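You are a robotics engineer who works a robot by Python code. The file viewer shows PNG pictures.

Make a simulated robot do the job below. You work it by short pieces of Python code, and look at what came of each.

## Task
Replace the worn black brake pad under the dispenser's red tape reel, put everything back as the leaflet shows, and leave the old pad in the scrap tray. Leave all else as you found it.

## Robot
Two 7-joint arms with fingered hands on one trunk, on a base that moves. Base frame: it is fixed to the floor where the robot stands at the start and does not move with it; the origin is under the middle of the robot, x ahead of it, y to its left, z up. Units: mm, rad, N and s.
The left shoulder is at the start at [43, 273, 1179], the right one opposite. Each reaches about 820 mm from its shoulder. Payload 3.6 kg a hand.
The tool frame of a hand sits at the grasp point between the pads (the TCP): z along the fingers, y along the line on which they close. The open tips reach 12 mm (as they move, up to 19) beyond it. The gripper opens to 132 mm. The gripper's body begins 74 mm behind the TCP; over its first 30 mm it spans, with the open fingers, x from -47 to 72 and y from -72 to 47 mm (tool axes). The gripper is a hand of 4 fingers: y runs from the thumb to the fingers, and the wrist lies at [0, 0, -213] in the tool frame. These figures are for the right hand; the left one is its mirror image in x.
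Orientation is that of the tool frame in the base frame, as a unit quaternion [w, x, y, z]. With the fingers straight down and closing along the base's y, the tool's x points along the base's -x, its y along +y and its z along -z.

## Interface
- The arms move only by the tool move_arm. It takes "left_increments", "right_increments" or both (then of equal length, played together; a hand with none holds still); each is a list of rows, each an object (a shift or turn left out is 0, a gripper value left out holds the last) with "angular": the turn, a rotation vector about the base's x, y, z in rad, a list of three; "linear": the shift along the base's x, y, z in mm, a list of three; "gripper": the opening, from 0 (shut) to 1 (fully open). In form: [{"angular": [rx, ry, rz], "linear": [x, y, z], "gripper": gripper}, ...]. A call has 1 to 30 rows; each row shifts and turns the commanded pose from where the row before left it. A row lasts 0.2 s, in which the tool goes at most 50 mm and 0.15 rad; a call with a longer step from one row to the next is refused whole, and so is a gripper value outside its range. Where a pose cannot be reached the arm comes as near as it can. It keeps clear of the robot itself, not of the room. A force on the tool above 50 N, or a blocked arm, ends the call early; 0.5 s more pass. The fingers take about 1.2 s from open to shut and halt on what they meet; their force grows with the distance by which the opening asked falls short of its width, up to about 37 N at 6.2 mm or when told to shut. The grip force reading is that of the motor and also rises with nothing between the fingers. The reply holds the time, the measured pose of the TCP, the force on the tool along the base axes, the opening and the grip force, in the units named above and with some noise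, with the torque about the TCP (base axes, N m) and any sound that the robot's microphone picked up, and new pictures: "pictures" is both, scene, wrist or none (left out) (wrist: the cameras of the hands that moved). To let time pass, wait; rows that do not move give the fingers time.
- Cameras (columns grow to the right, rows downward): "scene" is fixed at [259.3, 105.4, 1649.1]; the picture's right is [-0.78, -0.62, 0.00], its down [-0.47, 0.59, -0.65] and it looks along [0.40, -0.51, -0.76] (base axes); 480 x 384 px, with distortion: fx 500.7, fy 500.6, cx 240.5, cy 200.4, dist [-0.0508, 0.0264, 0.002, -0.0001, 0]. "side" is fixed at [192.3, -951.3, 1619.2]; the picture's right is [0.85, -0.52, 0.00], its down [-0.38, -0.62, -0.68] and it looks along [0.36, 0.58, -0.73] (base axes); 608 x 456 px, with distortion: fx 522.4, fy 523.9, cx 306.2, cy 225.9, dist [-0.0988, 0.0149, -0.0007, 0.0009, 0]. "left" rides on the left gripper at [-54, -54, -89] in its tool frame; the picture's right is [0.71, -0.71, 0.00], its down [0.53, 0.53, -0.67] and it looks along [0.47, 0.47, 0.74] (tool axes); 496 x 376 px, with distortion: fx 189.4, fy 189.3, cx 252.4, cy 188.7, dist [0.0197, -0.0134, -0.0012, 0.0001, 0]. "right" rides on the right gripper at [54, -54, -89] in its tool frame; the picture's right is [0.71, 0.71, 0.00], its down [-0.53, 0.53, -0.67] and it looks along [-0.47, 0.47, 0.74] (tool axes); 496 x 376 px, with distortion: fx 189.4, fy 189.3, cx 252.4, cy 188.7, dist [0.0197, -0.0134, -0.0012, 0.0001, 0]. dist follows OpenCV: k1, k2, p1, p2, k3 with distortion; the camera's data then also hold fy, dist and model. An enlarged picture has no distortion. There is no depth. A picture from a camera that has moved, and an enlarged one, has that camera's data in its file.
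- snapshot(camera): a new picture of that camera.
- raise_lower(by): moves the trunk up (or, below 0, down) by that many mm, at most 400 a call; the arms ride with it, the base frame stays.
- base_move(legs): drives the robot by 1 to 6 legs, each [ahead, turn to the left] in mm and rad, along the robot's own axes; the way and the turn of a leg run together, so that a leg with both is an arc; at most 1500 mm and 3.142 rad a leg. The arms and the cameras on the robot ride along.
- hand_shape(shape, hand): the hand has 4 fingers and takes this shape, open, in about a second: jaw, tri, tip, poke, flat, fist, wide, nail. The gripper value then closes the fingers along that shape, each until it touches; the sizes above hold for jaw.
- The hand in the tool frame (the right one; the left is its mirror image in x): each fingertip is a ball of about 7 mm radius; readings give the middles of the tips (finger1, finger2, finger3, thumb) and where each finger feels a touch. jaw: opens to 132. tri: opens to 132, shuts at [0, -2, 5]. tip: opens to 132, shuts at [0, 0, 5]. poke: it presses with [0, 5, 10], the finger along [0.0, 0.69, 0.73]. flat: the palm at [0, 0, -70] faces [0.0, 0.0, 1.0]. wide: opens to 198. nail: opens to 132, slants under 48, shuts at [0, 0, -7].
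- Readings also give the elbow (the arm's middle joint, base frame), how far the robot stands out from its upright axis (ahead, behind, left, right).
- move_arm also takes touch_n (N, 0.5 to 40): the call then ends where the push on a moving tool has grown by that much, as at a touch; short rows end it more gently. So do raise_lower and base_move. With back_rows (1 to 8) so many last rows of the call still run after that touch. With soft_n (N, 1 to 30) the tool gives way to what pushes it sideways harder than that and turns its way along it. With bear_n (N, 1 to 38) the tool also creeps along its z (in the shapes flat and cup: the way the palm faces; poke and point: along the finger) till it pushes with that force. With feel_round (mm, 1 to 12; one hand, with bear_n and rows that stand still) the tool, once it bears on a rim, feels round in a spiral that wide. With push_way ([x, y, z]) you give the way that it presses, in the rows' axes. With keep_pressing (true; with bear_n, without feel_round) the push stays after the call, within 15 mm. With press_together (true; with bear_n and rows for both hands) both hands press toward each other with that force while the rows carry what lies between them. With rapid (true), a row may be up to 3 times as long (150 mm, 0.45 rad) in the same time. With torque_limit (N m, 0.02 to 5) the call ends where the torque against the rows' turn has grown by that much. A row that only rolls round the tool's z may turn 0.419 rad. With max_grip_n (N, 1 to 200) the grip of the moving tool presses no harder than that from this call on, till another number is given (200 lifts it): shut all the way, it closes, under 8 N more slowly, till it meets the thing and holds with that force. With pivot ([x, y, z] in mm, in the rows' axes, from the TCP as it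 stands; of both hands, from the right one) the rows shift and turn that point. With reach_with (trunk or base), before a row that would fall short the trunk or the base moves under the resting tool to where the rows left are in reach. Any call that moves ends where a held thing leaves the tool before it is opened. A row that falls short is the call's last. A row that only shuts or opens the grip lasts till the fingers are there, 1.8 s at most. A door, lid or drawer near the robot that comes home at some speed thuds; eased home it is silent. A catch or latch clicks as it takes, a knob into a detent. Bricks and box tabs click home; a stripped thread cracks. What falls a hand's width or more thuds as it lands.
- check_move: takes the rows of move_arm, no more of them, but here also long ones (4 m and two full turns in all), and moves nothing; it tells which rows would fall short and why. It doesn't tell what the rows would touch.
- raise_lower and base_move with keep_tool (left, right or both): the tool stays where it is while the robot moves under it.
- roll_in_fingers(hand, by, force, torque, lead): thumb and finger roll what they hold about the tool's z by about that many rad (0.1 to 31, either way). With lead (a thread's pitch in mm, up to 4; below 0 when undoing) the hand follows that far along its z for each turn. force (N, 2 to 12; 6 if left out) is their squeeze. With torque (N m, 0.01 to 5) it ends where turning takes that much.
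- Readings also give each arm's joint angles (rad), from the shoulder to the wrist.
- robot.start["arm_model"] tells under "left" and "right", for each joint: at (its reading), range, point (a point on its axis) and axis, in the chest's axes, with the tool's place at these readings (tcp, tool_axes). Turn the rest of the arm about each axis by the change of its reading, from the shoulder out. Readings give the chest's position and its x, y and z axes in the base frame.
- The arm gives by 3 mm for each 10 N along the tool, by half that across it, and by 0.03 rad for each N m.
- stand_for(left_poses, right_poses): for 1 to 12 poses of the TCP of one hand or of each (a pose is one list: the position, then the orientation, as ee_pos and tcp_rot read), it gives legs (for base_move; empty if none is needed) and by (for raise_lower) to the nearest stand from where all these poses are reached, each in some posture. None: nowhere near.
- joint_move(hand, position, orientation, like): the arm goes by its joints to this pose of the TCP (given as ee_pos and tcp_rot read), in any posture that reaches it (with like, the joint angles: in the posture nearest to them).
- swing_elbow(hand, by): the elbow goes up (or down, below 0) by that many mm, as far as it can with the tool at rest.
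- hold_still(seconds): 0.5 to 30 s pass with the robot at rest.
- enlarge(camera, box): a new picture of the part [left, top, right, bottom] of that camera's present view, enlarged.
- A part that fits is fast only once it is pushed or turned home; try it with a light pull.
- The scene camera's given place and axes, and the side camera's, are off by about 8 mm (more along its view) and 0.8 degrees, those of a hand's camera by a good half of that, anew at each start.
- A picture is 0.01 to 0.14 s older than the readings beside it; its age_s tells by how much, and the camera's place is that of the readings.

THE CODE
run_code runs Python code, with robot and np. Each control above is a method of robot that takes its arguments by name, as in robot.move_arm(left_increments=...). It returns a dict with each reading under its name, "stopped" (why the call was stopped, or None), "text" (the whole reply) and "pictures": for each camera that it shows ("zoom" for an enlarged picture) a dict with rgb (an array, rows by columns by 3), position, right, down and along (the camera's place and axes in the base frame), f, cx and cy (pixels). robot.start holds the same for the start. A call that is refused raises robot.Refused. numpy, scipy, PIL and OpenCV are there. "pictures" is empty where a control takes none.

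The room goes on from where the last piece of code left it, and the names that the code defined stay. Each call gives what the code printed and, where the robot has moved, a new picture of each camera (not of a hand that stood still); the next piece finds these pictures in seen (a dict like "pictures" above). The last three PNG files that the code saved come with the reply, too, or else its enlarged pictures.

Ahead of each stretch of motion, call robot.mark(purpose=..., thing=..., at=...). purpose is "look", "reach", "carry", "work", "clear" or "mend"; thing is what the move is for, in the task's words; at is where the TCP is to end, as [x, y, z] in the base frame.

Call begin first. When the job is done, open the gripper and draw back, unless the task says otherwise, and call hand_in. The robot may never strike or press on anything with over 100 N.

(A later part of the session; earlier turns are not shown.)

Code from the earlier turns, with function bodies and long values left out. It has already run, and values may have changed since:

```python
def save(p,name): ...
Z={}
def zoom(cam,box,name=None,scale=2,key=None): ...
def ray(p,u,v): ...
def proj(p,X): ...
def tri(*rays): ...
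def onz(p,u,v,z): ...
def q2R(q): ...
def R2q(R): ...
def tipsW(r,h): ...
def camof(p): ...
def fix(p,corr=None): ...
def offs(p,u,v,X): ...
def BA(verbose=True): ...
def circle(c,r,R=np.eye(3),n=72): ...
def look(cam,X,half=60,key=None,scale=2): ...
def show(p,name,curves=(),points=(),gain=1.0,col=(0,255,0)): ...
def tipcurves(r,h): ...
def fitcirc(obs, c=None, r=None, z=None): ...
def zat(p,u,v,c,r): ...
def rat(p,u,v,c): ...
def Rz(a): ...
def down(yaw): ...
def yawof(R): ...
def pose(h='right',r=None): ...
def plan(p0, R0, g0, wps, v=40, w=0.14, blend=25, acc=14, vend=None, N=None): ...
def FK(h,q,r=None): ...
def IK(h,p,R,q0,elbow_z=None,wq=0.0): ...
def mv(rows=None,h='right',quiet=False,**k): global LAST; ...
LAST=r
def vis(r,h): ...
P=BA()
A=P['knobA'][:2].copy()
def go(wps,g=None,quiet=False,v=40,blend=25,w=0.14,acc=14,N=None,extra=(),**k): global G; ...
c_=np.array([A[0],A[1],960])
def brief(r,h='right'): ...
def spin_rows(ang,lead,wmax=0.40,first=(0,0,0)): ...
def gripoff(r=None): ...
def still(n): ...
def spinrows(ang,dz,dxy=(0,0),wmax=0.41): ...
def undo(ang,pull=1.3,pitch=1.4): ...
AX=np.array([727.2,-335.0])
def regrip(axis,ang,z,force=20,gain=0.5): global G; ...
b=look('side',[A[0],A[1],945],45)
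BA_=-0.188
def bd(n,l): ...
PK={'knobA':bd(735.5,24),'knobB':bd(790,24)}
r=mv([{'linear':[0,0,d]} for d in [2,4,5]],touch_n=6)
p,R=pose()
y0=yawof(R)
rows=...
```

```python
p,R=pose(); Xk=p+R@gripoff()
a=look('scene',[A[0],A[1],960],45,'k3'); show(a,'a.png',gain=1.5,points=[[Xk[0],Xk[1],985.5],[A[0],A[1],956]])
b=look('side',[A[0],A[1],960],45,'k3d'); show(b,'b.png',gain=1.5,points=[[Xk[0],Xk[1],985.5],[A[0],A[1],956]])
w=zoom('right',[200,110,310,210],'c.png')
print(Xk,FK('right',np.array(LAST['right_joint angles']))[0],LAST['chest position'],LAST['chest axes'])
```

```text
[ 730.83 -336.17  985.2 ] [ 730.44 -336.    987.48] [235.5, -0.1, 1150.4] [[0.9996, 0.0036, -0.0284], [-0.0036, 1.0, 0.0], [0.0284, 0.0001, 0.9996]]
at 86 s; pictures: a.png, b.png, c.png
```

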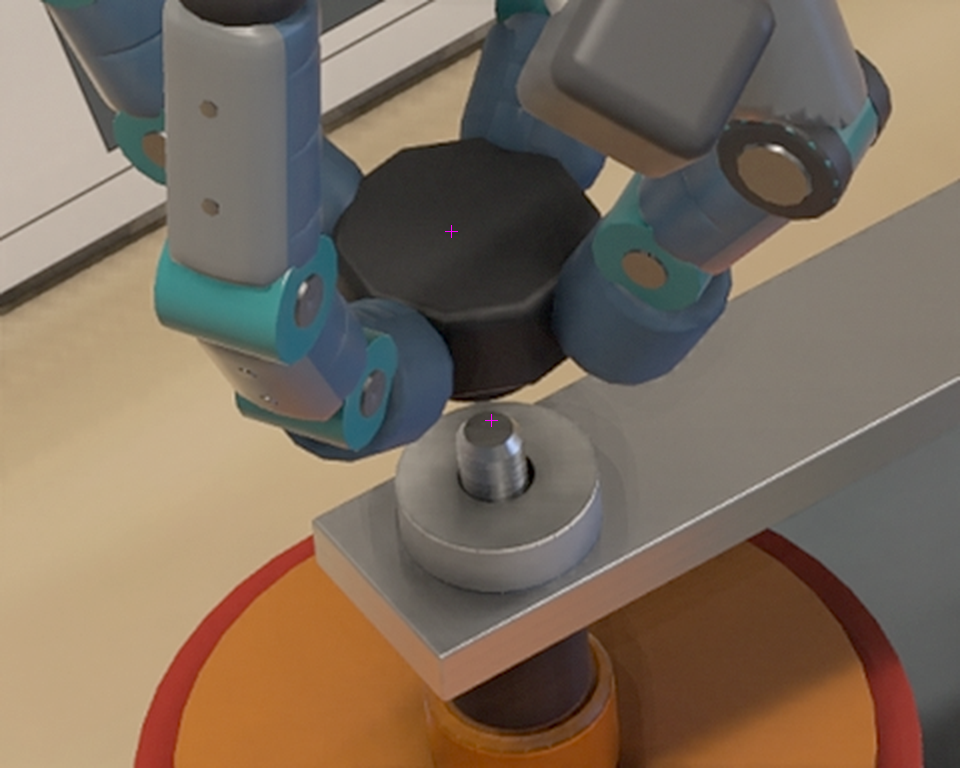

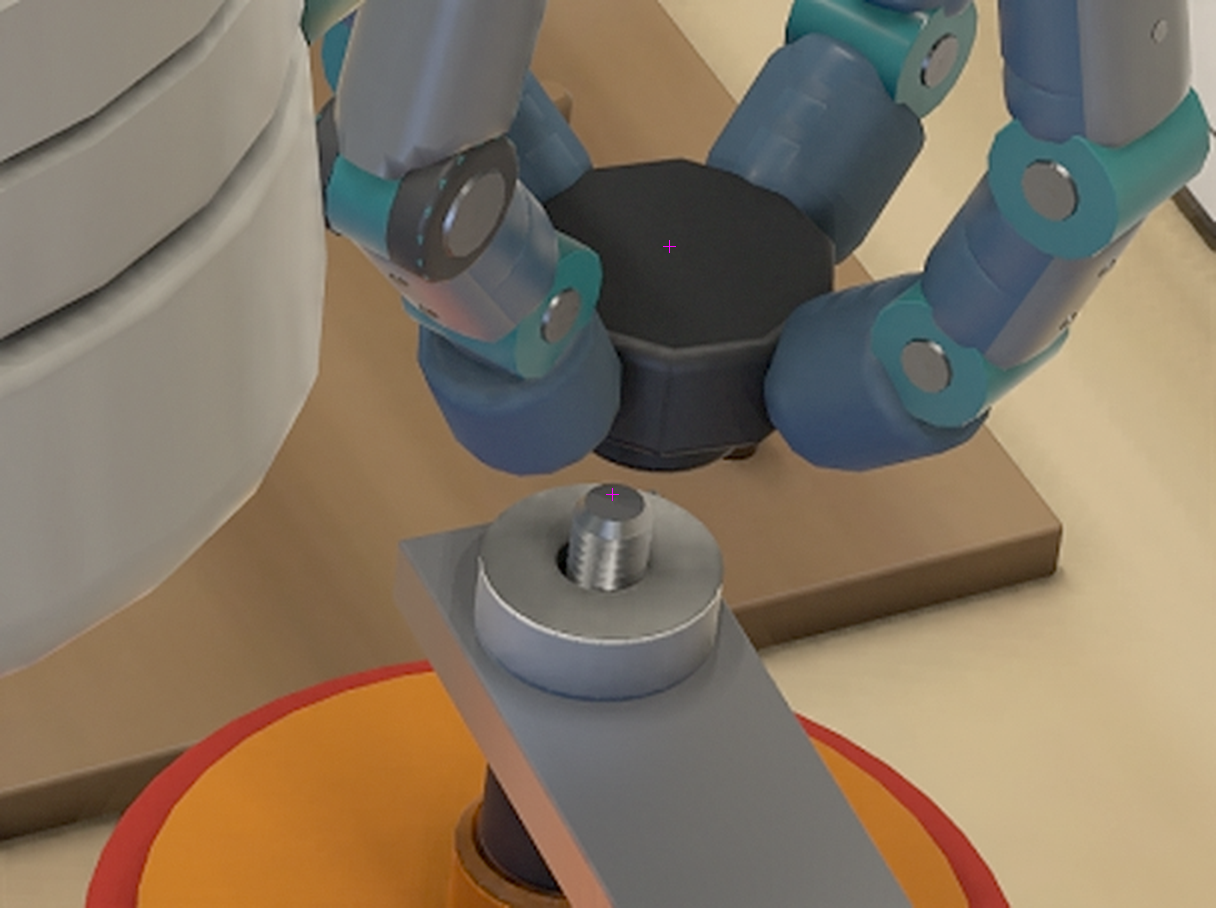

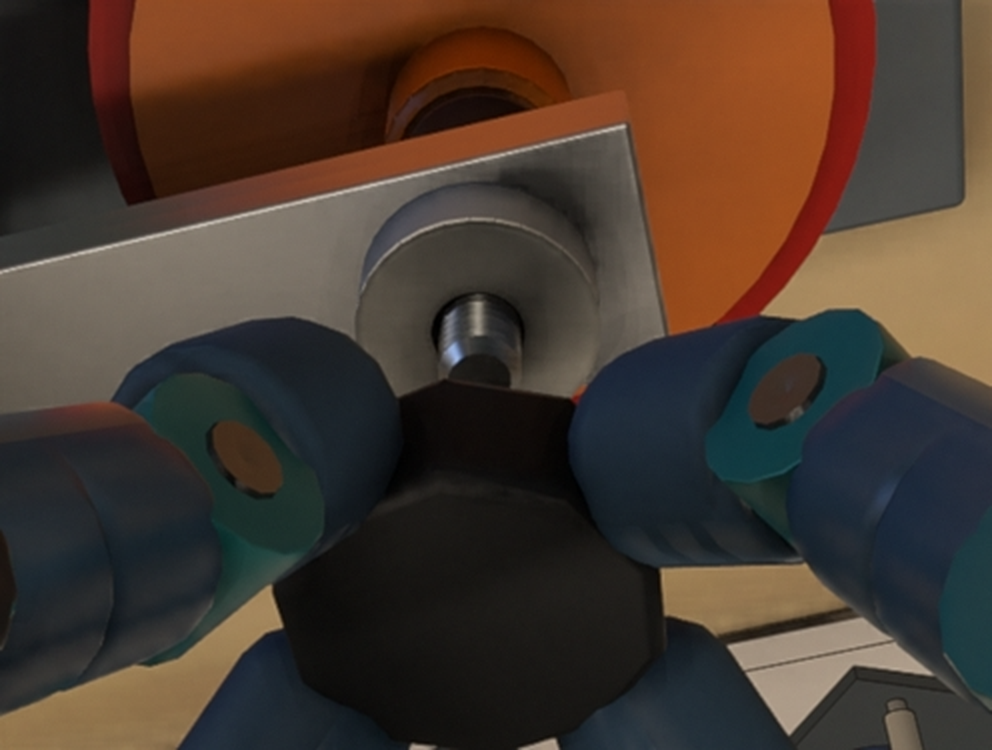

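```python
def T3(*obs): return tri(*[ray(fix(p),u,v) for p,u,v in obs])
print('postA',T3((Z['k3'],488,428),(Z['k3d'],614,502)),'knob',T3((Z['k3'],468,229),(Z['k3d'],676,253)))
r=mv(rows)
def lower(zmin,touch=2.5,xy=None,step=3.0):
    p,R=pose(); d=p[2]-zmin; n=min(30,max(1,int(np.ceil(d/step))))
    rows=[{'linear':[0,0,-d/n]} for _ in range(n)]
    if xy is not None:
        e=np.array(xy)[:2]-p[:2]; m=min(n,2)
        for i in range(m): rows[i]['linear'][0]=float(e[0]/m); rows[i]['linear'][1]=float(e[1]/m)
    return mv(rows,touch_n=touch)
r=lower(840,xy=PK['knobA'])
c_=[*PK['knobA'],840]
a=look('scene',c_,45); show(a,'a.png',gain=1.5)
b=look('side',c_,45); show(b,'b.png',gain=1.5)
```

```text
postA (array([ 728.17, -335.84,  954.64]), [0.0, 0.0]) knob (array([ 730.06, -337.74,  985.64]), [0.4, 0.4])
Traceback (most recent call last):
  File "code35", line 4, in <module>
    r=mv(rows)
  File "code19", line 7, in mv
    r=robot.move_arm(**{h+'_increments':rows},**k); LAST=r
Refused: row 2 steps farther than a row can; nothing moved
at 86 s; pictures: scene, side
```

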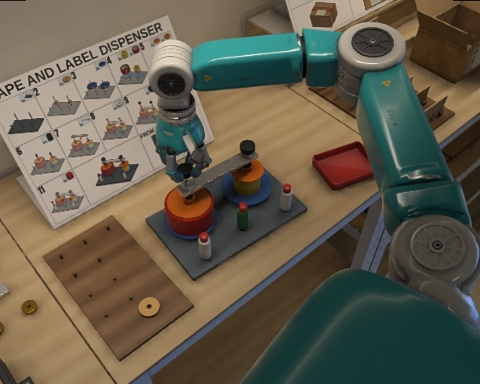

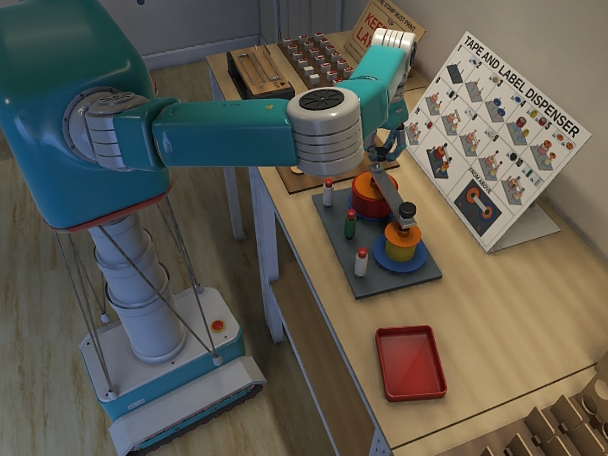

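```python
def lower(zmin,touch=2.5,xy=None,step=3.0):
    p,R=pose(); d=p[2]-zmin; n=min(30,max(1,int(np.ceil(d/step))))
    rows=[{'linear':[0,0,-d/n]} for _ in range(n)]
    if xy is not None:
        e=np.array(xy)[:2]-p[:2]; m=min(n,2)
        for i in range(m): rows[i]['linear'][0]=float(e[0]/m); rows[i]['linear'][1]=float(e[1]/m)
    return mv(rows,touch_n=touch)
p,R=pose(); y0=yawof(R)
r=go([([p[0],p[1],1005],down(y0-0.1)),([PK['knobA'][0],PK['knobA'][1]-15,995],down(y0-1.4)),([*PK['knobA'],866],down(2.953))],blend=[15,70],w=0.145)
r=lower(840,xy=PK['knobA'])
c_=[*PK['knobA'],840]
a=look('scene',c_,45); show(a,'a.png',gain=1.5)
b=look('side',c_,45); show(b,'b.png',gain=1.5)
```

```text
t 89.6 stop None | pos [ 725.6 -113.9  867.6] yaw 2.953 z [0.002, -0.002, -1.0] F [0.5, -1.0, -0.7] Fm None T [0.01, -0.03, 0.0] gap 26.3 gf 25.2
   j [1.567, 0.632, -1.627, 1.473, -1.468, 1.23, -0.251] tips [[18.3, 0.2, 4.8], [0.3, 18.0, 4.2], [-18.4, -0.4, 5.5], [-0.3, -19.5, 4.3]] touch [[13.7, -0.7, 4.9], [-0.4, 13.8, 4.5], [-15.9, -1.0, 4.8], [-0.9, -16.9, 4.9]]
t 91.9 stop stopped in row 9 (right hand): the force on the tool changed by as much as was asked; the commanded pose now lies on the row's line, as far along as the tool got | pos [ 724.5 -113.3  848.5] yaw 2.955 z [-0.004, 0.0, -1.0] F [-0.4, -0.3, 0.2] Fm None T [0.02, 0.02, 0.02] gap 26.6 gf 25.1
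   j [1.536, 0.609, -1.639, 1.447, -1.491, 1.206, -0.26] tips [[18.3, 0.2, 4.8], [0.4, 18.0, 5.3], [-20.0, 0.0, 5.4], [-0.2, -19.6, 5.0]] touch [[14.0, -1.0, 5.6], [-0.4, 13.8, 5.0], [-17.4, -0.1, 5.3], [-0.7, -15.9, 5.5]]
   extra {'stopped in row 9 (right hand)': "the force on the tool changed by as much as was asked; the commanded pose now lies on the row's line, as far along as the tool got"}
at 92 s; pictures: scene, right, side, a.png, b.png
```

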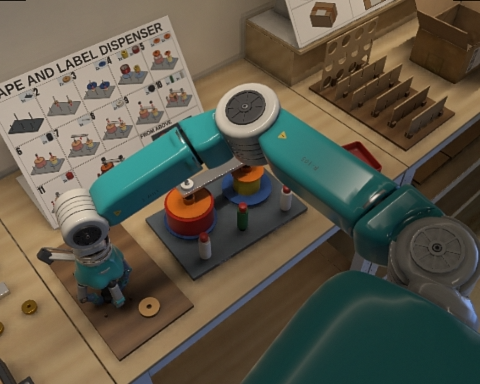

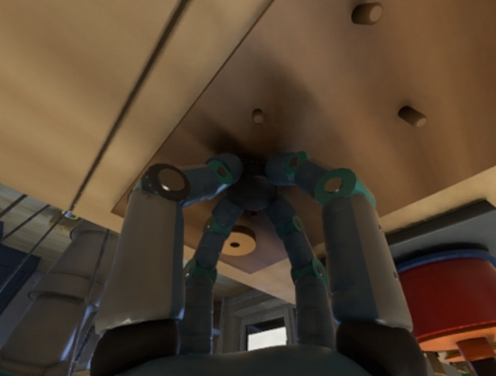

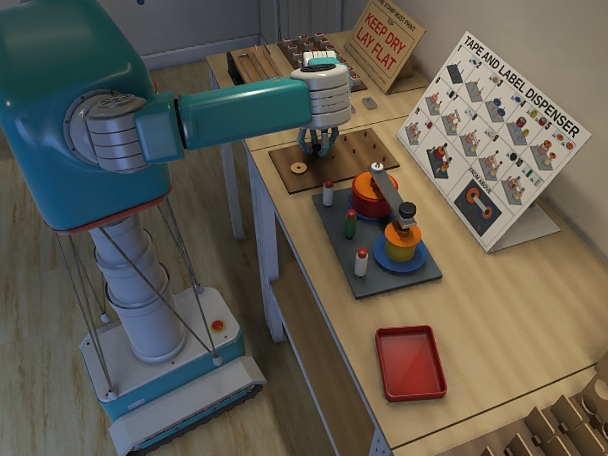

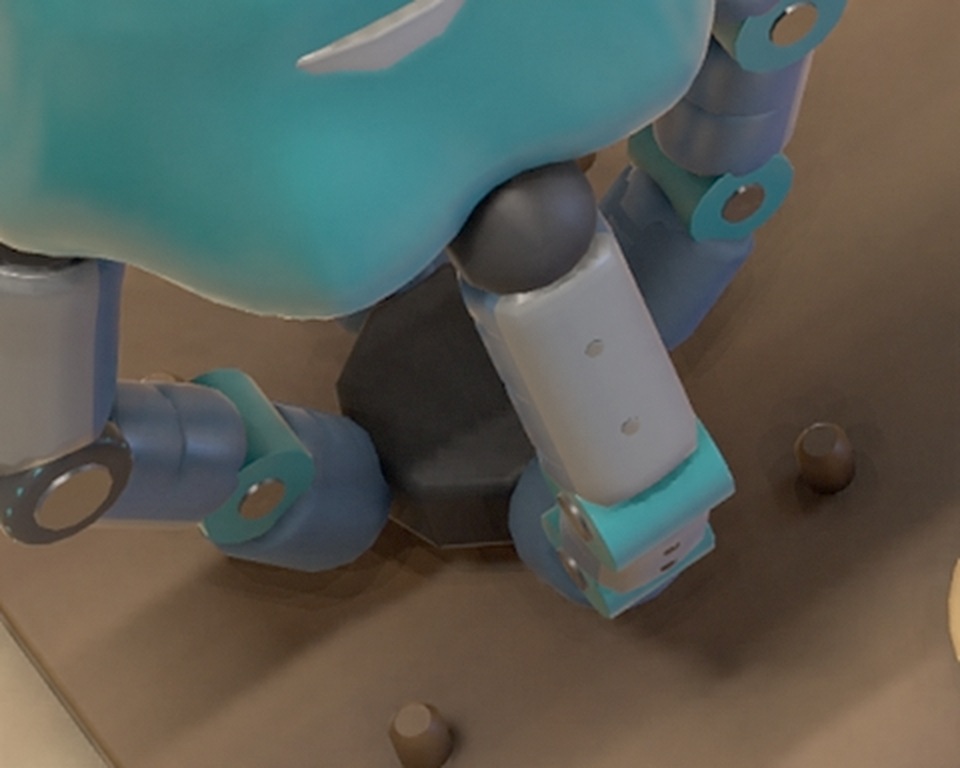

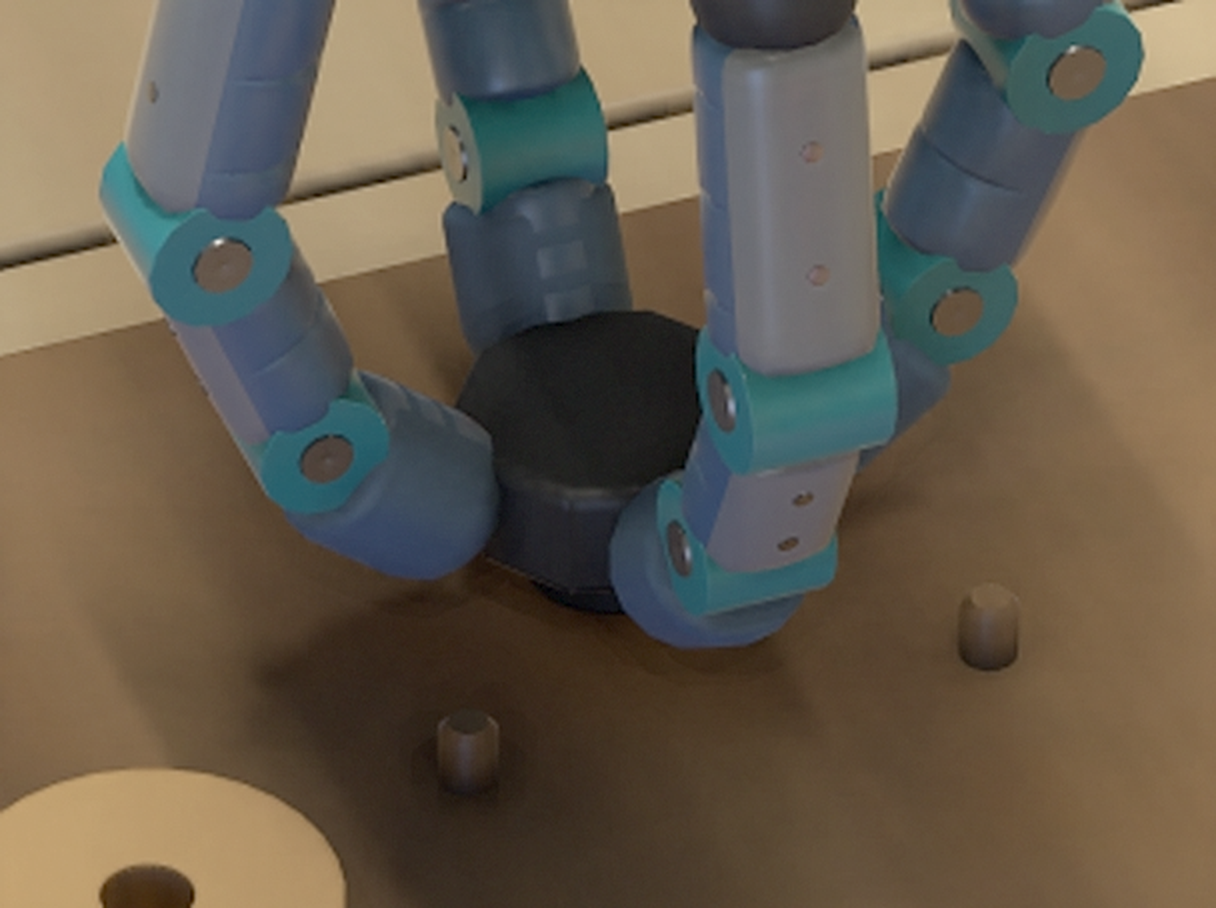

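```python
p,R=pose(); PK['knobA_at']=(p+R@gripoff()); print(PK)
robot.mark(purpose='clear',thing='black knob on the parts board',at=[float(p[0]),float(p[1]),900])
r=mv([{'gripper':44/132}],quiet=True); G=44/132
BX=np.array([690.7,-474.5])
robot.mark(purpose='reach',thing='black knob over the yellow label reel',at=[*map(float,BX),964])
p,R=pose(); y0=yawof(R)
r=go([([p[0],p[1],885],None),([p[0],p[1]-30,1005],down(y0-0.9)),([712,-330,1010],down(y0-2.2)),([*BX,1005],down(y0-3.45)),([*BX,964.3],down(y0-3.8),None,16)],blend=[10,50,50,20],w=0.148)
b=look('side',[*BX,945],45); show(b,'b.png',gain=1.5,points=[P['knobB']])
a=look('scene',PK['knobA_at'],45); show(a,'a.png',gain=1.5,points=[PK['knobA_at']])
```

```text
{'knobA': array([ 727.03, -113.88]), 'knobB': array([ 780.57, -124.07]), 'knobA_at': array([ 723.81, -112.36,  848.5 ])}
t 99.3 stop None | pos [ 690.5 -474.4  964.3] yaw -0.851 z [0.002, 0.004, -1.0] F [0.7, 0.5, -0.4] Fm None T [0.01, 0.02, -0.03] gap 44.3 gf 0.1
   j [1.726, 1.494, -1.901, 1.602, -1.237, 1.25, 2.754] tips [[27.9, -0.3, 5.4], [-0.5, 29.0, 4.5], [-28.3, -0.2, 4.7], [0.2, -28.0, 5.1]] touch None
at 99 s; pictures: scene, right, side, b.png, a.png
```

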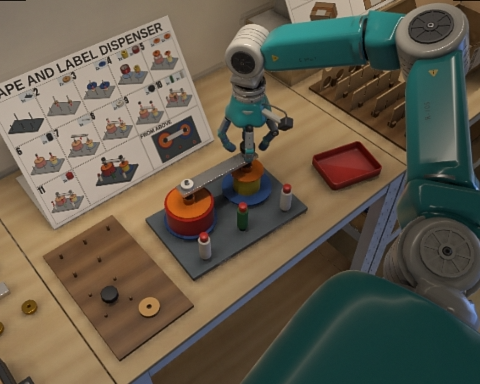

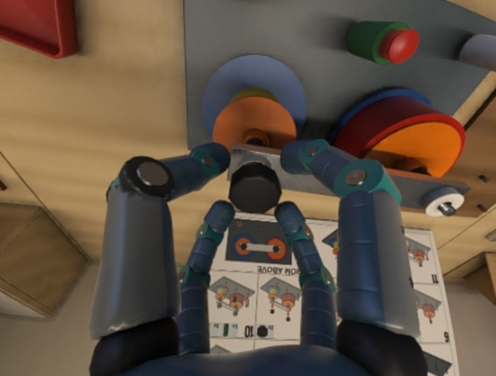

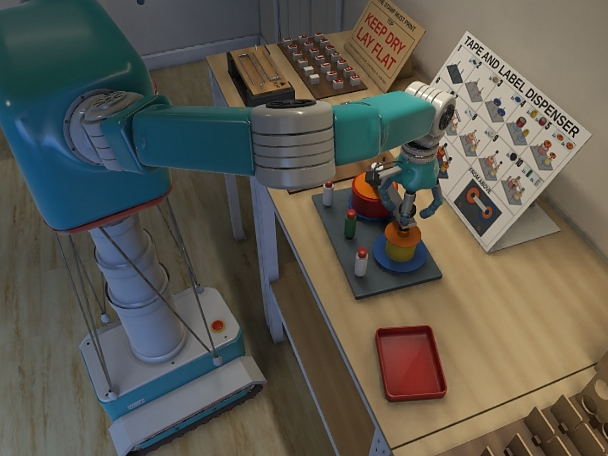

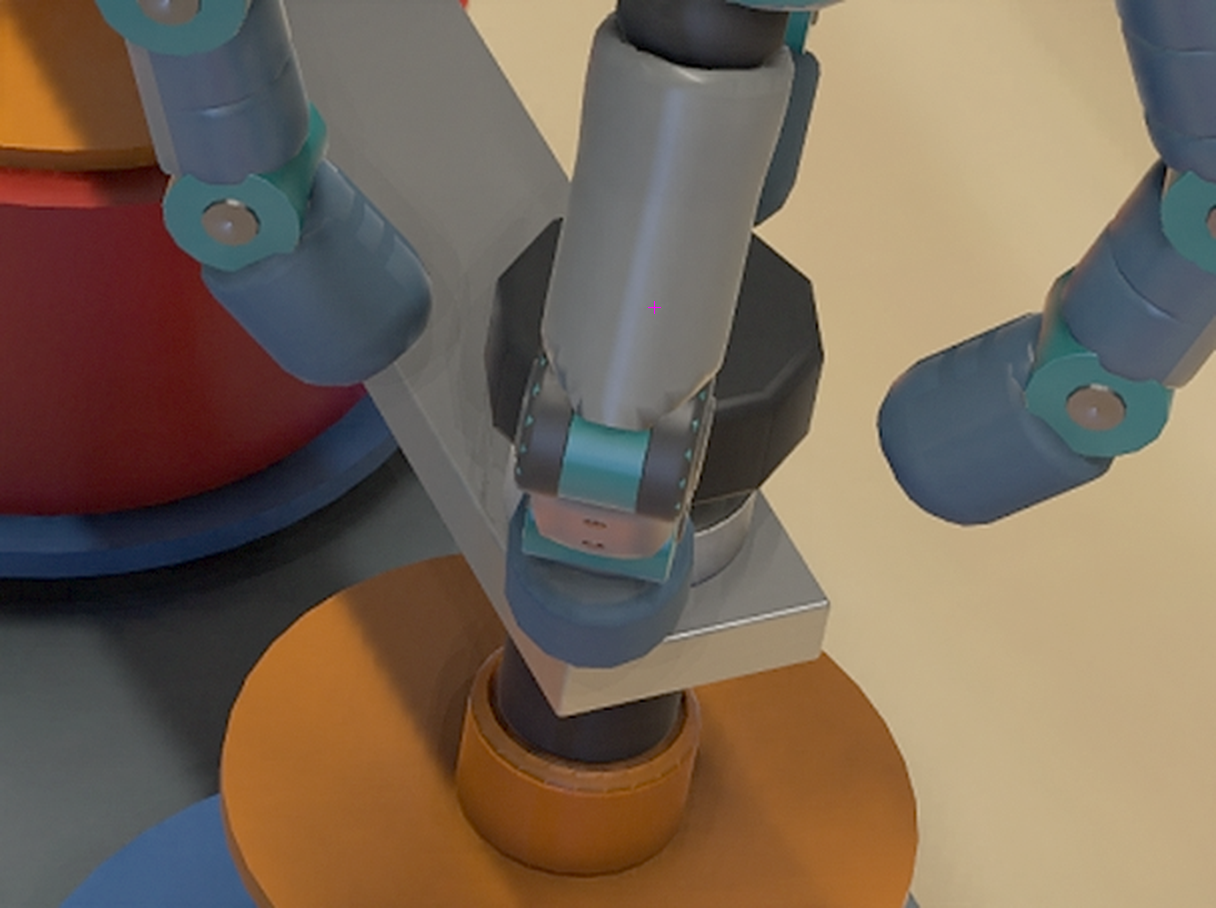

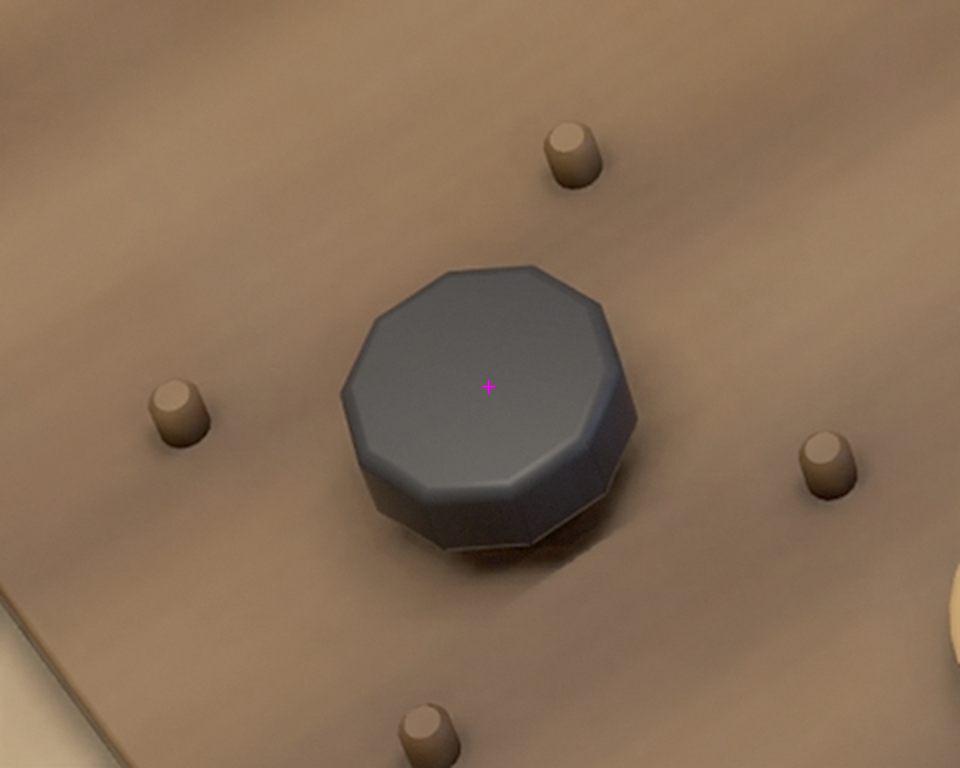

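```python
robot.mark(purpose='work',thing='black knob over the yellow label reel (unscrew)',at=[*map(float,BX),974])
r=mv([{'gripper':0.0},{},{}],max_grip_n=25); G=0.0
p,R=pose(); off=R@gripoff(); print((p+off)[:2]); yB0=yawof(R)
r=mv([{'angular':[0,0,a_]} for a_ in [0.02,0.03,0.04,0.05,0.06,0.08]],torque_limit=0.15,pivot=off.tolist())
```

```text
t 100.9 stop None | pos [ 690.6 -474.8  964. ] yaw -0.847 z [0.0, 0.0, -1.0] F [-0.8, -0.6, 0.1] Fm [-0.76, -0.11, 0.22] T [-0.02, 0.05, 0.12] gap 27.8 gf 24.5
   j [1.726, 1.492, -1.901, 1.6, -1.239, 1.25, 2.747] tips [[18.4, -0.4, 4.4], [0.2, 18.6, 4.3], [-18.4, -0.5, 4.4], [0.3, -19.0, 5.3]] touch [[15.7, -1.0, 4.9], [0.4, 16.0, 4.2], [-15.6, 0.3, 4.8], [0.0, -15.5, 4.7]]
[ 690.45 -474.93]
t 102.1 stop stopped in row 4 (right hand): the torque grew by the amount asked; the commanded pose is now the measured one | pos [ 690.5 -474.8  963.9] yaw -0.784 z [-0.004, -0.0, -1.0] F [-1.0, 1.5, -0.2] Fm None T [0.0, 0.02, -0.14] gap 27.8 gf 25.1
   j [1.717, 1.491, -1.89, 1.595, -1.237, 1.257, 2.684] tips [[19.7, -0.4, 4.4], [0.2, 18.6, 4.3], [-17.9, 0.1, 4.3], [0.7, -18.8, 3.6]] touch [[15.3, 0.2, 5.4], [0.1, 16.5, 3.7], [-14.9, 0.6, 5.2], [-0.4, -14.9, 4.7]]
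   extra {'stopped in row 4 (right hand)': 'the torque grew by the amount asked; the commanded pose is now the measured one'}
at 102 s; pictures: scene, right, side
```

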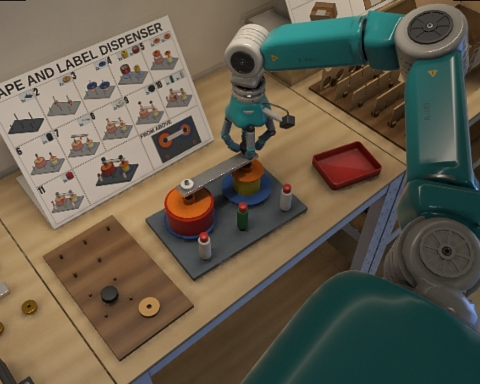

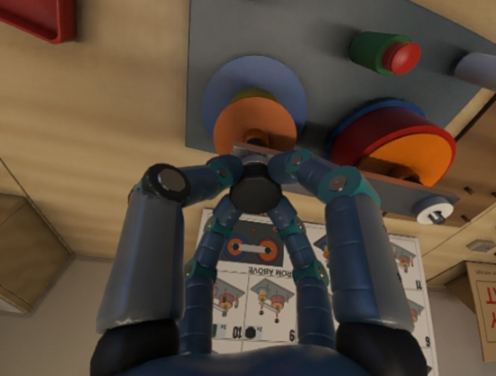

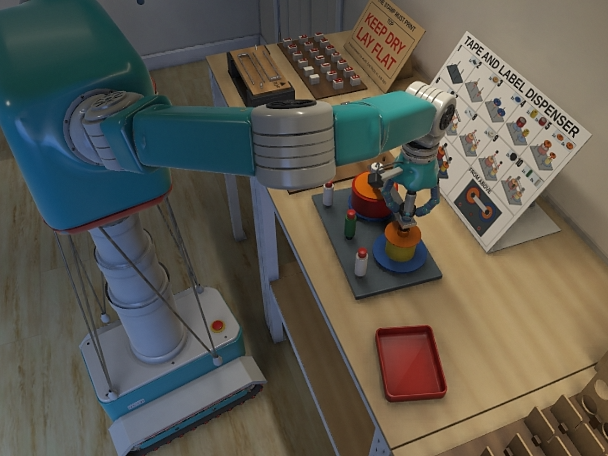

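```python
p,R=pose(); off=R@gripoff()
rows=[{'angular':[0,0,a_]} for a_ in [0.04,0.06,0.08]]+spinrows(5.25,1.3)
r=mv(rows+still(2),torque_limit=0.15,pivot=off.tolist())
```

```text
t 103.0 stop stopped in row 3 (right hand): the torque grew by the amount asked; the commanded pose is now the measured one | pos [ 690.4 -474.8  963.8] yaw -0.743 z [-0.003, -0.001, -1.0] F [0.5, 1.5, 2.1] Fm None T [0.02, -0.02, 0.0] gap 28.1 gf 25.3
   j [1.712, 1.492, -1.881, 1.599, -1.243, 1.258, 2.644] tips [[19.7, -0.4, 4.4], [0.2, 18.6, 4.3], [-18.7, 0.1, 4.4], [0.7, -18.8, 3.6]] touch [[15.8, 0.0, 5.4], [-0.3, 16.1, 3.3], [-15.0, 0.0, 4.6], [0.7, -15.2, 4.6]]
   extra {'stopped in row 3 (right hand)': 'the torque grew by the amount asked; the commanded pose is now the measured one'}
at 103 s; pictures: scene, side
```

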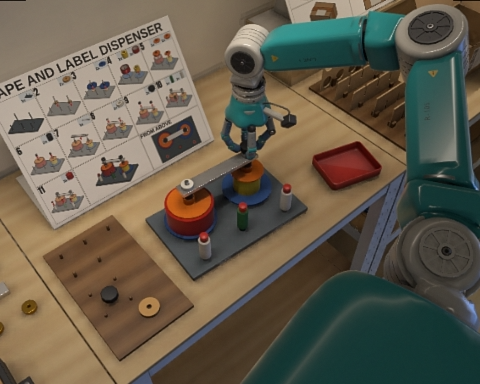

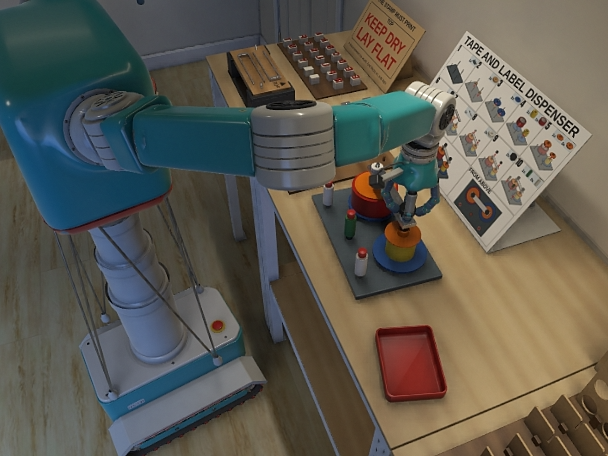

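```python
p,R=pose(); off=R@gripoff()
r=mv(spinrows(5.42,1.3)+still(2),torque_limit=0.5,pivot=off.tolist())
b=look('side',[*BX,945],45); show(b,'b.png',gain=1.5,points=[P['knobB'],P['bar_c2']])
```

```text
t 107.5 stop None | pos [ 690.6 -474.6  964.2] yaw -1.608 z [0.0, 0.003, -1.0] F [0.2, 2.4, -0.1] Fm [0.63, 2.51, 0.09] T [-0.02, -0.03, -0.03] gap 28.5 gf 25.1
   j [1.492, 1.513, -1.573, 1.602, -1.325, 1.36, -2.747] tips [[19.7, -0.4, 4.4], [0.2, 18.6, 4.3], [-18.7, 0.1, 4.4], [0.7, -18.8, 3.6]] touch [[16.3, -0.2, 4.7], [0.7, 16.6, 3.5], [-15.4, 0.2, 4.4], [0.1, -15.3, 3.0]]
at 108 s; pictures: scene, right, side, b.png
```

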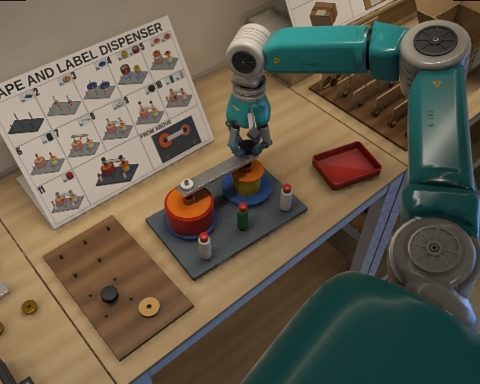

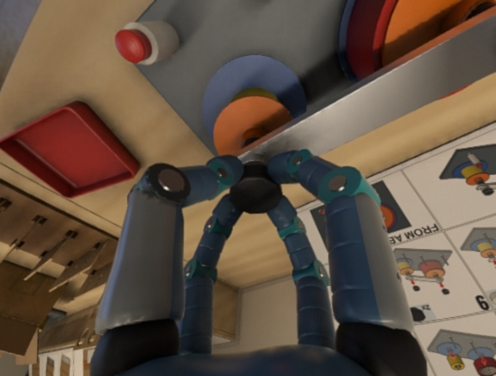

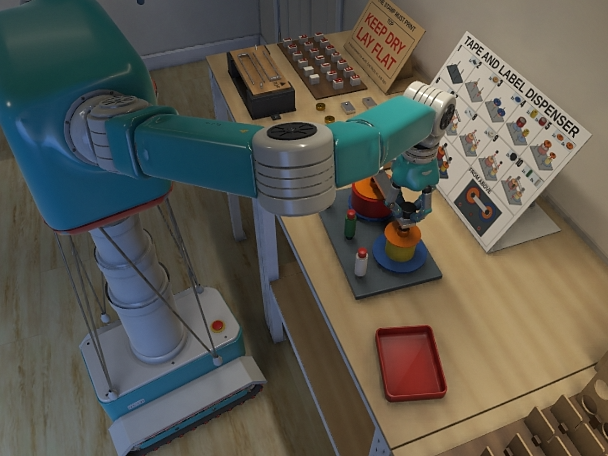

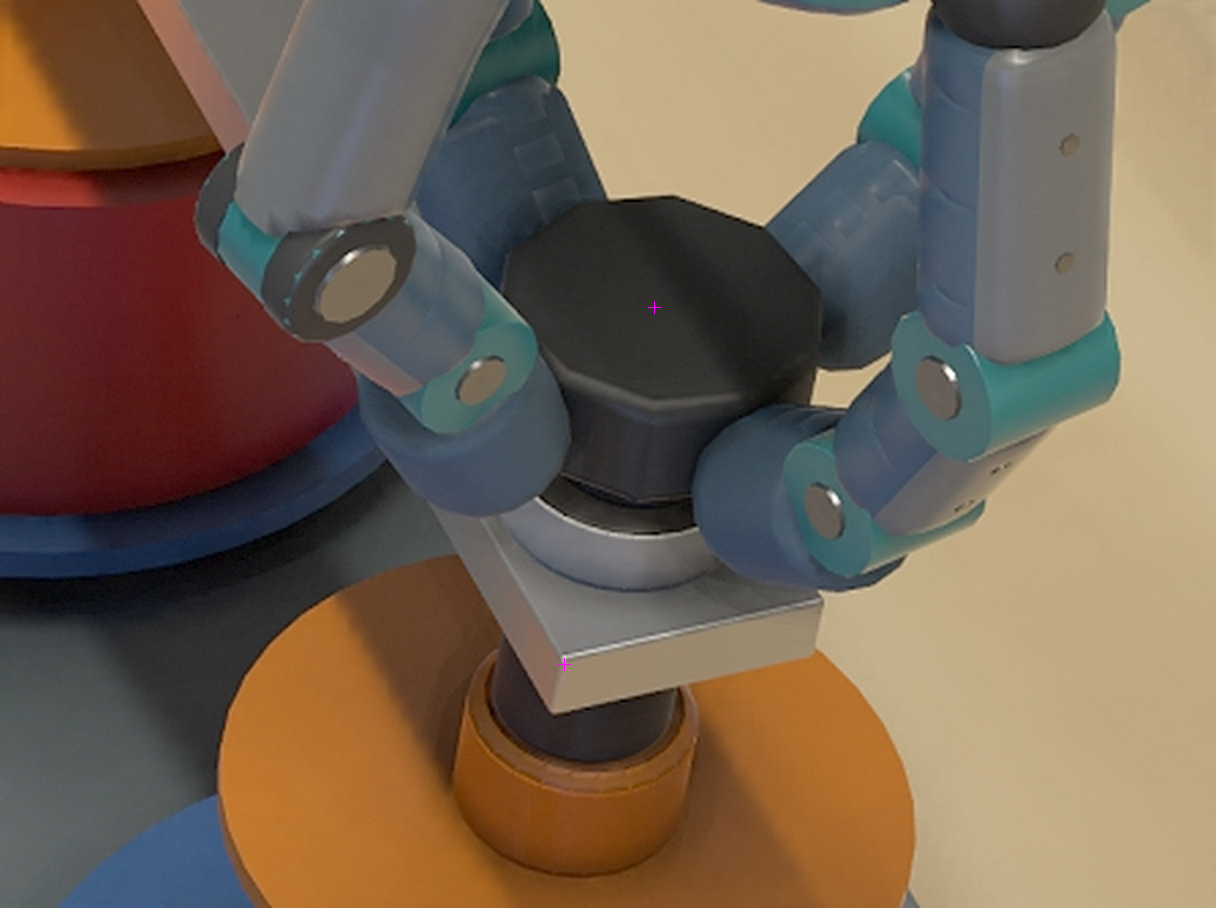

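```python
axB=[]
for k in range(1,6):
    r=regrip(BX,-5.55,964.3+1.3*k,20); assert not r['stopped']
    p,R=pose(); axB.append((p+R@gripoff())[:2])
    r=undo(5.55,pull=1.8 if k==5 else 0.3,pitch=1.45); assert not r['stopped']
    p,R=pose(); axB.append((p+R@gripoff())[:2])
print(np.mean(axB,0))
b=look('side',[*BX,945],45); show(b,'b.png',gain=1.5,points=[P['knobB'],P['bar_c2']])
```

```text
t 113.8 stop None | pos [ 690.1 -475.3  966.1] yaw -0.874 z [-0.004, 0.002, -1.0] F [-0.9, 0.1, -0.2] Fm [0.14, 0.85, 0.11] T [0.02, 0.01, -0.04] gap 29.0 gf 14.3
   j [1.717, 1.494, -1.885, 1.599, -1.239, 1.262, 2.775] tips [[19.1, 0.2, 4.7], [0.2, 18.6, 4.3], [-19.2, 0.3, 4.9], [0.7, -18.8, 3.6]] touch [[14.2, -0.2, 5.4], [0.0, 15.4, 5.3], [-15.6, -0.5, 4.9], [-0.5, -14.8, 4.3]]
axis [ 690.06 -475.4 ] off [-0.05 -0.1   0.  ]
t 117.6 stop None | pos [ 691.1 -474.   966.9] yaw -1.605 z [-0.003, 0.003, -1.0] F [0.0, 2.2, -0.7] Fm [-0.14, 2.47, -0.15] T [0.03, -0.02, -0.03] gap 28.6 gf 20.2
   j [1.47, 1.511, -1.541, 1.6, -1.332, 1.372, -2.747] tips [[19.1, 0.2, 4.7], [0.2, 18.6, 4.3], [-19.1, -0.2, 3.1], [0.7, -18.8, 3.6]] touch [[16.5, 0.2, 5.4], [-0.6, 15.4, 3.8], [-14.6, 0.1, 4.8], [0.1, -15.1, 4.2]]
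axis [ 691. -474.]
t 123.9 stop None | pos [ 690.5 -475.4  966.6] yaw -0.869 z [-0.006, 0.001, -1.0] F [-0.3, -1.8, 0.7] Fm [0.11, -0.79, 0.03] T [-0.03, -0.01, 0.01] gap 26.1 gf 16.2
   j [1.726, 1.496, -1.89, 1.597, -1.236, 1.267, 2.766] tips [[19.5, 0.5, 5.3], [0.0, 21.0, 5.4], [-18.4, 0.3, 5.6], [-0.2, -17.7, 4.6]] touch [[15.8, 0.9, 5.0], [0.3, 17.9, 5.0], [-14.9, -0.1, 5.4], [-0.4, -14.2, 5.0]]
axis [ 691.41 -473.91] off [0.55 1.65 0.  ]
t 128.2 stop None | pos [ 689.  -474.9  967.2] yaw -1.605 z [-0.001, -0.001, -1.0] F [-2.6, -3.8, -0.1] Fm [-2.72, -3.27, 0.0] T [-0.02, 0.0, -0.02] gap 26.1 gf 19.8
   j [1.485, 1.517, -1.55, 1.609, -1.335, 1.375, -2.742] tips [[20.1, 0.1, 3.4], [0.2, 19.6, 5.3], [-18.0, 0.0, 3.5], [-0.2, -17.7, 4.6]] touch [[15.8, 1.5, 5.2], [-0.4, 17.1, 4.3], [-15.8, 1.5, 4.5], [1.1, -14.1, 5.4]]
axis [ 689.99 -473.88]
t 134.7 stop None | pos [ 689.9 -474.4  970.3] yaw -0.869 z [-0.003, -0.001, -1.0] F [1.2, 0.6, -0.7] Fm [0.24, 0.28, 0.45] T [-0.03, -0.04, 0.04] gap 26.1 gf 13.8
   j [1.682, 1.506, -1.81, 1.602, -1.257, 1.302, 2.782] tips [[17.9, 0.2, 4.4], [1.6, 19.1, 6.6], [-19.9, 0.1, 4.9], [-0.3, -18.2, 5.3]] touch [[14.6, 0.1, 4.5], [-0.2, 15.4, 5.0], [-16.5, 0.3, 5.4], [0.1, -16.3, 4.6]]
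axis [ 690.89 -474.87] off [-1.    0.45  0.  ]
t 139.0 stop None | pos [ 691.2 -473.6  971.1] yaw -1.605 z [-0.001, -0.001, -1.0] F [-0.7, -1.2, 0.0] Fm [-1.01, -1.6, 0.04] T [-0.01, -0.03, 0.02] gap 26.0 gf 16.8
   j [1.45, 1.513, -1.496, 1.604, -1.344, 1.396, -2.737] tips [[18.8, 0.1, 4.6], [0.1, 19.5, 5.1], [-19.9, 0.1, 4.9], [-0.3, -18.2, 5.3]] touch [[15.2, 0.2, 5.5], [0.1, 14.9, 5.8], [-16.4, -0.4, 5.5], [0.4, -15.8, 4.7]]
axis [ 691.83 -474.17]
t 145.0 stop None | pos [ 690.3 -475.4  968.1] yaw -0.871 z [-0.008, 0.002, -1.0] F [-0.6, -0.4, 0.2] Fm [-0.48, -0.53, 0.46] T [-0.04, 0.02, -0.04] gap 26.5 gf 13.4
   j [1.703, 1.501, -1.841, 1.599, -1.248, 1.295, 2.777] tips [[18.8, 0.1, 4.6], [0.0, 20.2, 4.5], [-19.9, 0.1, 4.9], [-0.3, -18.2, 5.3]] touch [[14.7, 0.8, 4.8], [-0.6, 16.3, 4.5], [-16.0, 0.2, 5.4], [0.0, -14.9, 4.9]]
axis [ 691.42 -475.18] off [-0.55  1.    0.  ]
t 148.9 stop None | pos [ 691.2 -474.3  970.5] yaw -1.605 z [-0.003, 0.003, -1.0] F [-0.7, -3.5, -1.6] Fm [-0.8, -1.56, -1.43] T [-0.02, 0.04, -0.03] gap 26.6 gf 19.9
   j [1.504, 1.517, -1.56, 1.606, -1.323, 1.382, -2.745] tips [[18.0, 0.0, 3.9], [0.0, 19.1, 4.6], [-19.8, 0.5, 4.1], [0.3, -17.7, 4.8]] touch [[15.3, 0.0, 4.7], [0.5, 15.8, 5.4], [-16.3, -0.6, 5.0], [-0.1, -15.0, 5.5]]
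axis [ 691.87 -475.22]
t 155.1 stop None | pos [ 691.5 -473.9  970.9] yaw -0.872 z [-0.003, -0.001, -1.0] F [0.0, 0.2, 0.9] Fm [-0.07, 0.26, 0.41] T [0.01, -0.02, 0.0] gap 27.6 gf 13.8
   j [1.714, 1.503, -1.848, 1.602, -1.246, 1.292, 2.779] tips [[19.2, -0.5, 3.7], [-0.3, 19.5, 4.4], [-20.0, -0.3, 5.7], [0.2, -19.9, 5.0]] touch [[15.0, -0.9, 4.5], [-1.1, 15.1, 4.4], [-16.3, -0.7, 5.5], [-1.4, -16.1, 4.7]]
axis [ 691.6  -474.33] off [-0.4 -0.2  0. ]
t 159.4 stop None | pos [ 689.8 -475.   971.7] yaw -1.605 z [-0.0, -0.003, -1.0] F [0.8, 0.2, -3.6] Fm [1.48, 0.31, -3.85] T [-0.06, -0.02, 0.0] gap 27.6 gf 20.6
   j [1.491, 1.518, -1.543, 1.607, -1.332, 1.386, -2.738] tips [[18.4, 0.5, 3.2], [0.5, 18.9, 4.4], [-20.0, -0.3, 5.7], [0.4, -19.5, 5.9]] touch [[15.1, 0.0, 3.8], [-0.5, 15.3, 5.2], [-16.2, -0.6, 5.0], [-0.7, -15.2, 5.0]]
axis [ 689.47 -475.79]
[ 690.95 -474.68]
at 159 s; pictures: scene, right, side, b.png
```

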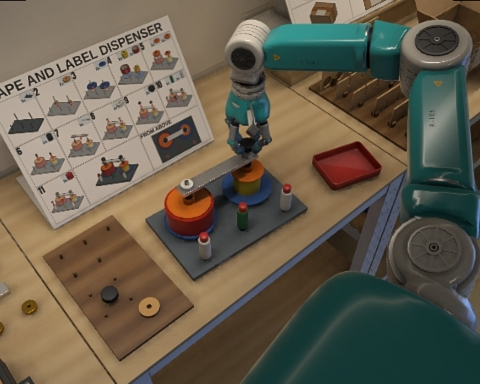

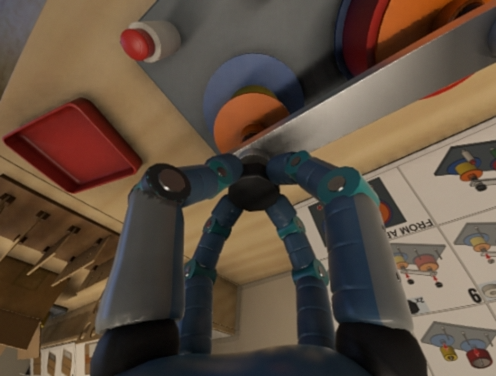

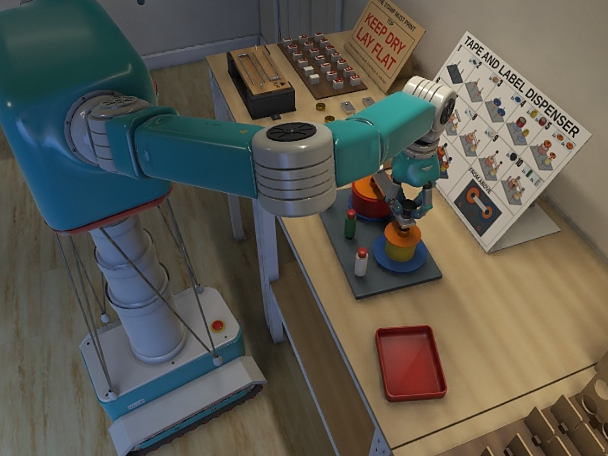

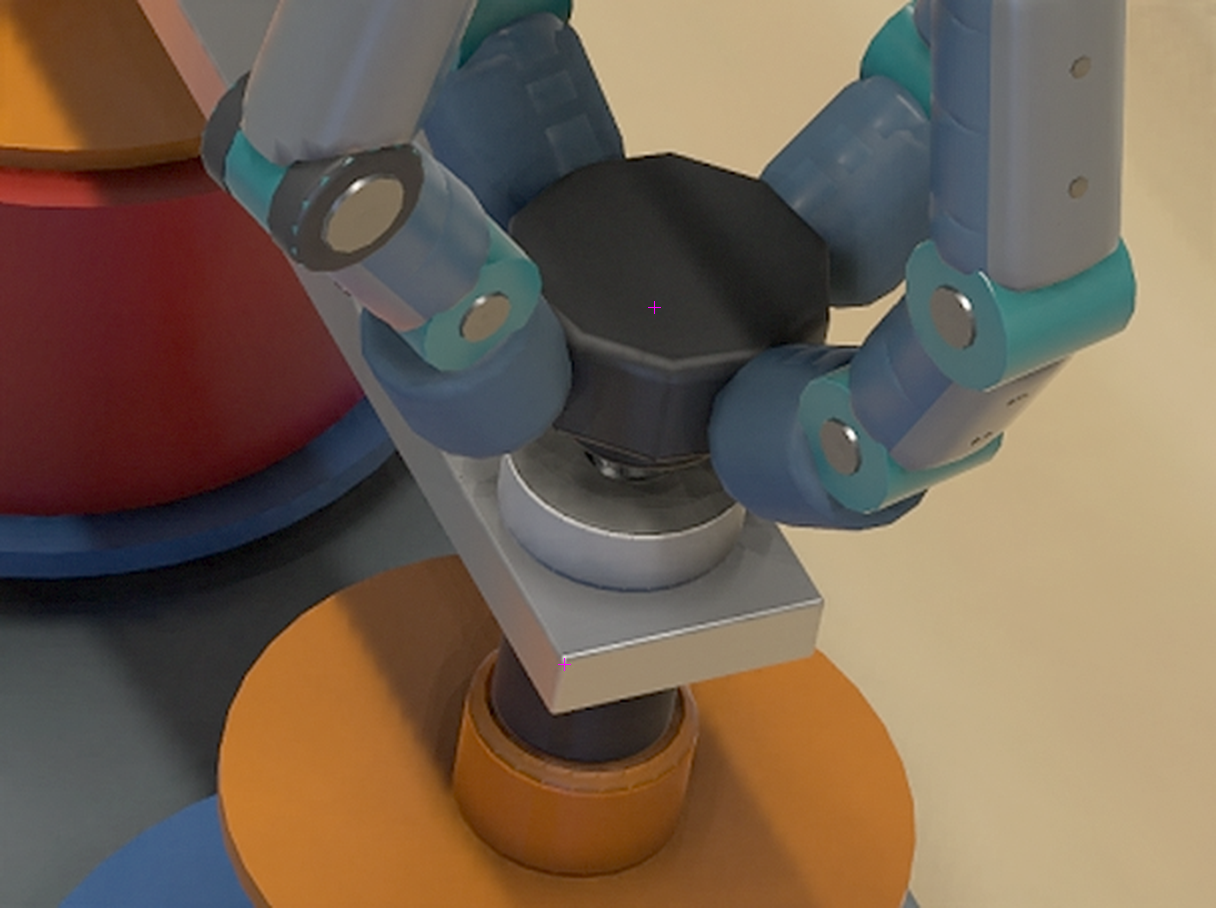

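```python
r=regrip(BX,-5.55,972.0,20)
r=undo(5.6,pull=2.2,pitch=1.45)
b=look('side',[*BX,945],45); show(b,'b.png',gain=1.5,points=[P['knobB'],P['bar_c2']])
```

```text
t 165.3 stop None | pos [ 692.  -472.9  973.2] yaw -0.874 z [-0.005, -0.002, -1.0] F [2.3, 0.7, 0.2] Fm [0.76, 0.19, 0.21] T [-0.02, 0.0, -0.01] gap 29.7 gf 15.4
   j [1.686, 1.499, -1.805, 1.595, -1.255, 1.316, 2.789] tips [[18.1, -0.1, 5.1], [0.1, 15.7, 4.1], [-20.0, -0.3, 5.7], [-0.6, -22.2, 4.9]] touch [[14.2, 0.2, 4.6], [0.3, 12.5, 5.1], [-16.4, 0.0, 5.0], [0.1, -18.1, 4.2]]
axis [ 690.12 -475.71] off [-0.95 -3.25  0.  ]
t 169.2 stop None | pos [ 693.1 -476.1  976. ] yaw -1.551 z [-0.001, 0.001, -1.0] F [-0.3, 0.4, -0.9] Fm [-0.04, -0.14, 0.13] T [0.03, 0.0, -0.02] gap 29.4 gf 19.8
   j [1.475, 1.51, -1.52, 1.587, -1.332, 1.4, -2.805] tips [[17.9, 0.0, 3.7], [0.1, 15.7, 4.1], [-18.8, -0.2, 5.0], [0.3, -22.5, 3.8]] touch [[13.7, -0.9, 4.9], [0.6, 12.6, 4.0], [-15.9, -0.2, 4.4], [-0.2, -17.8, 5.1]]
axis [ 689.71 -476.62]
at 169 s; pictures: scene, right, side, b.png
```

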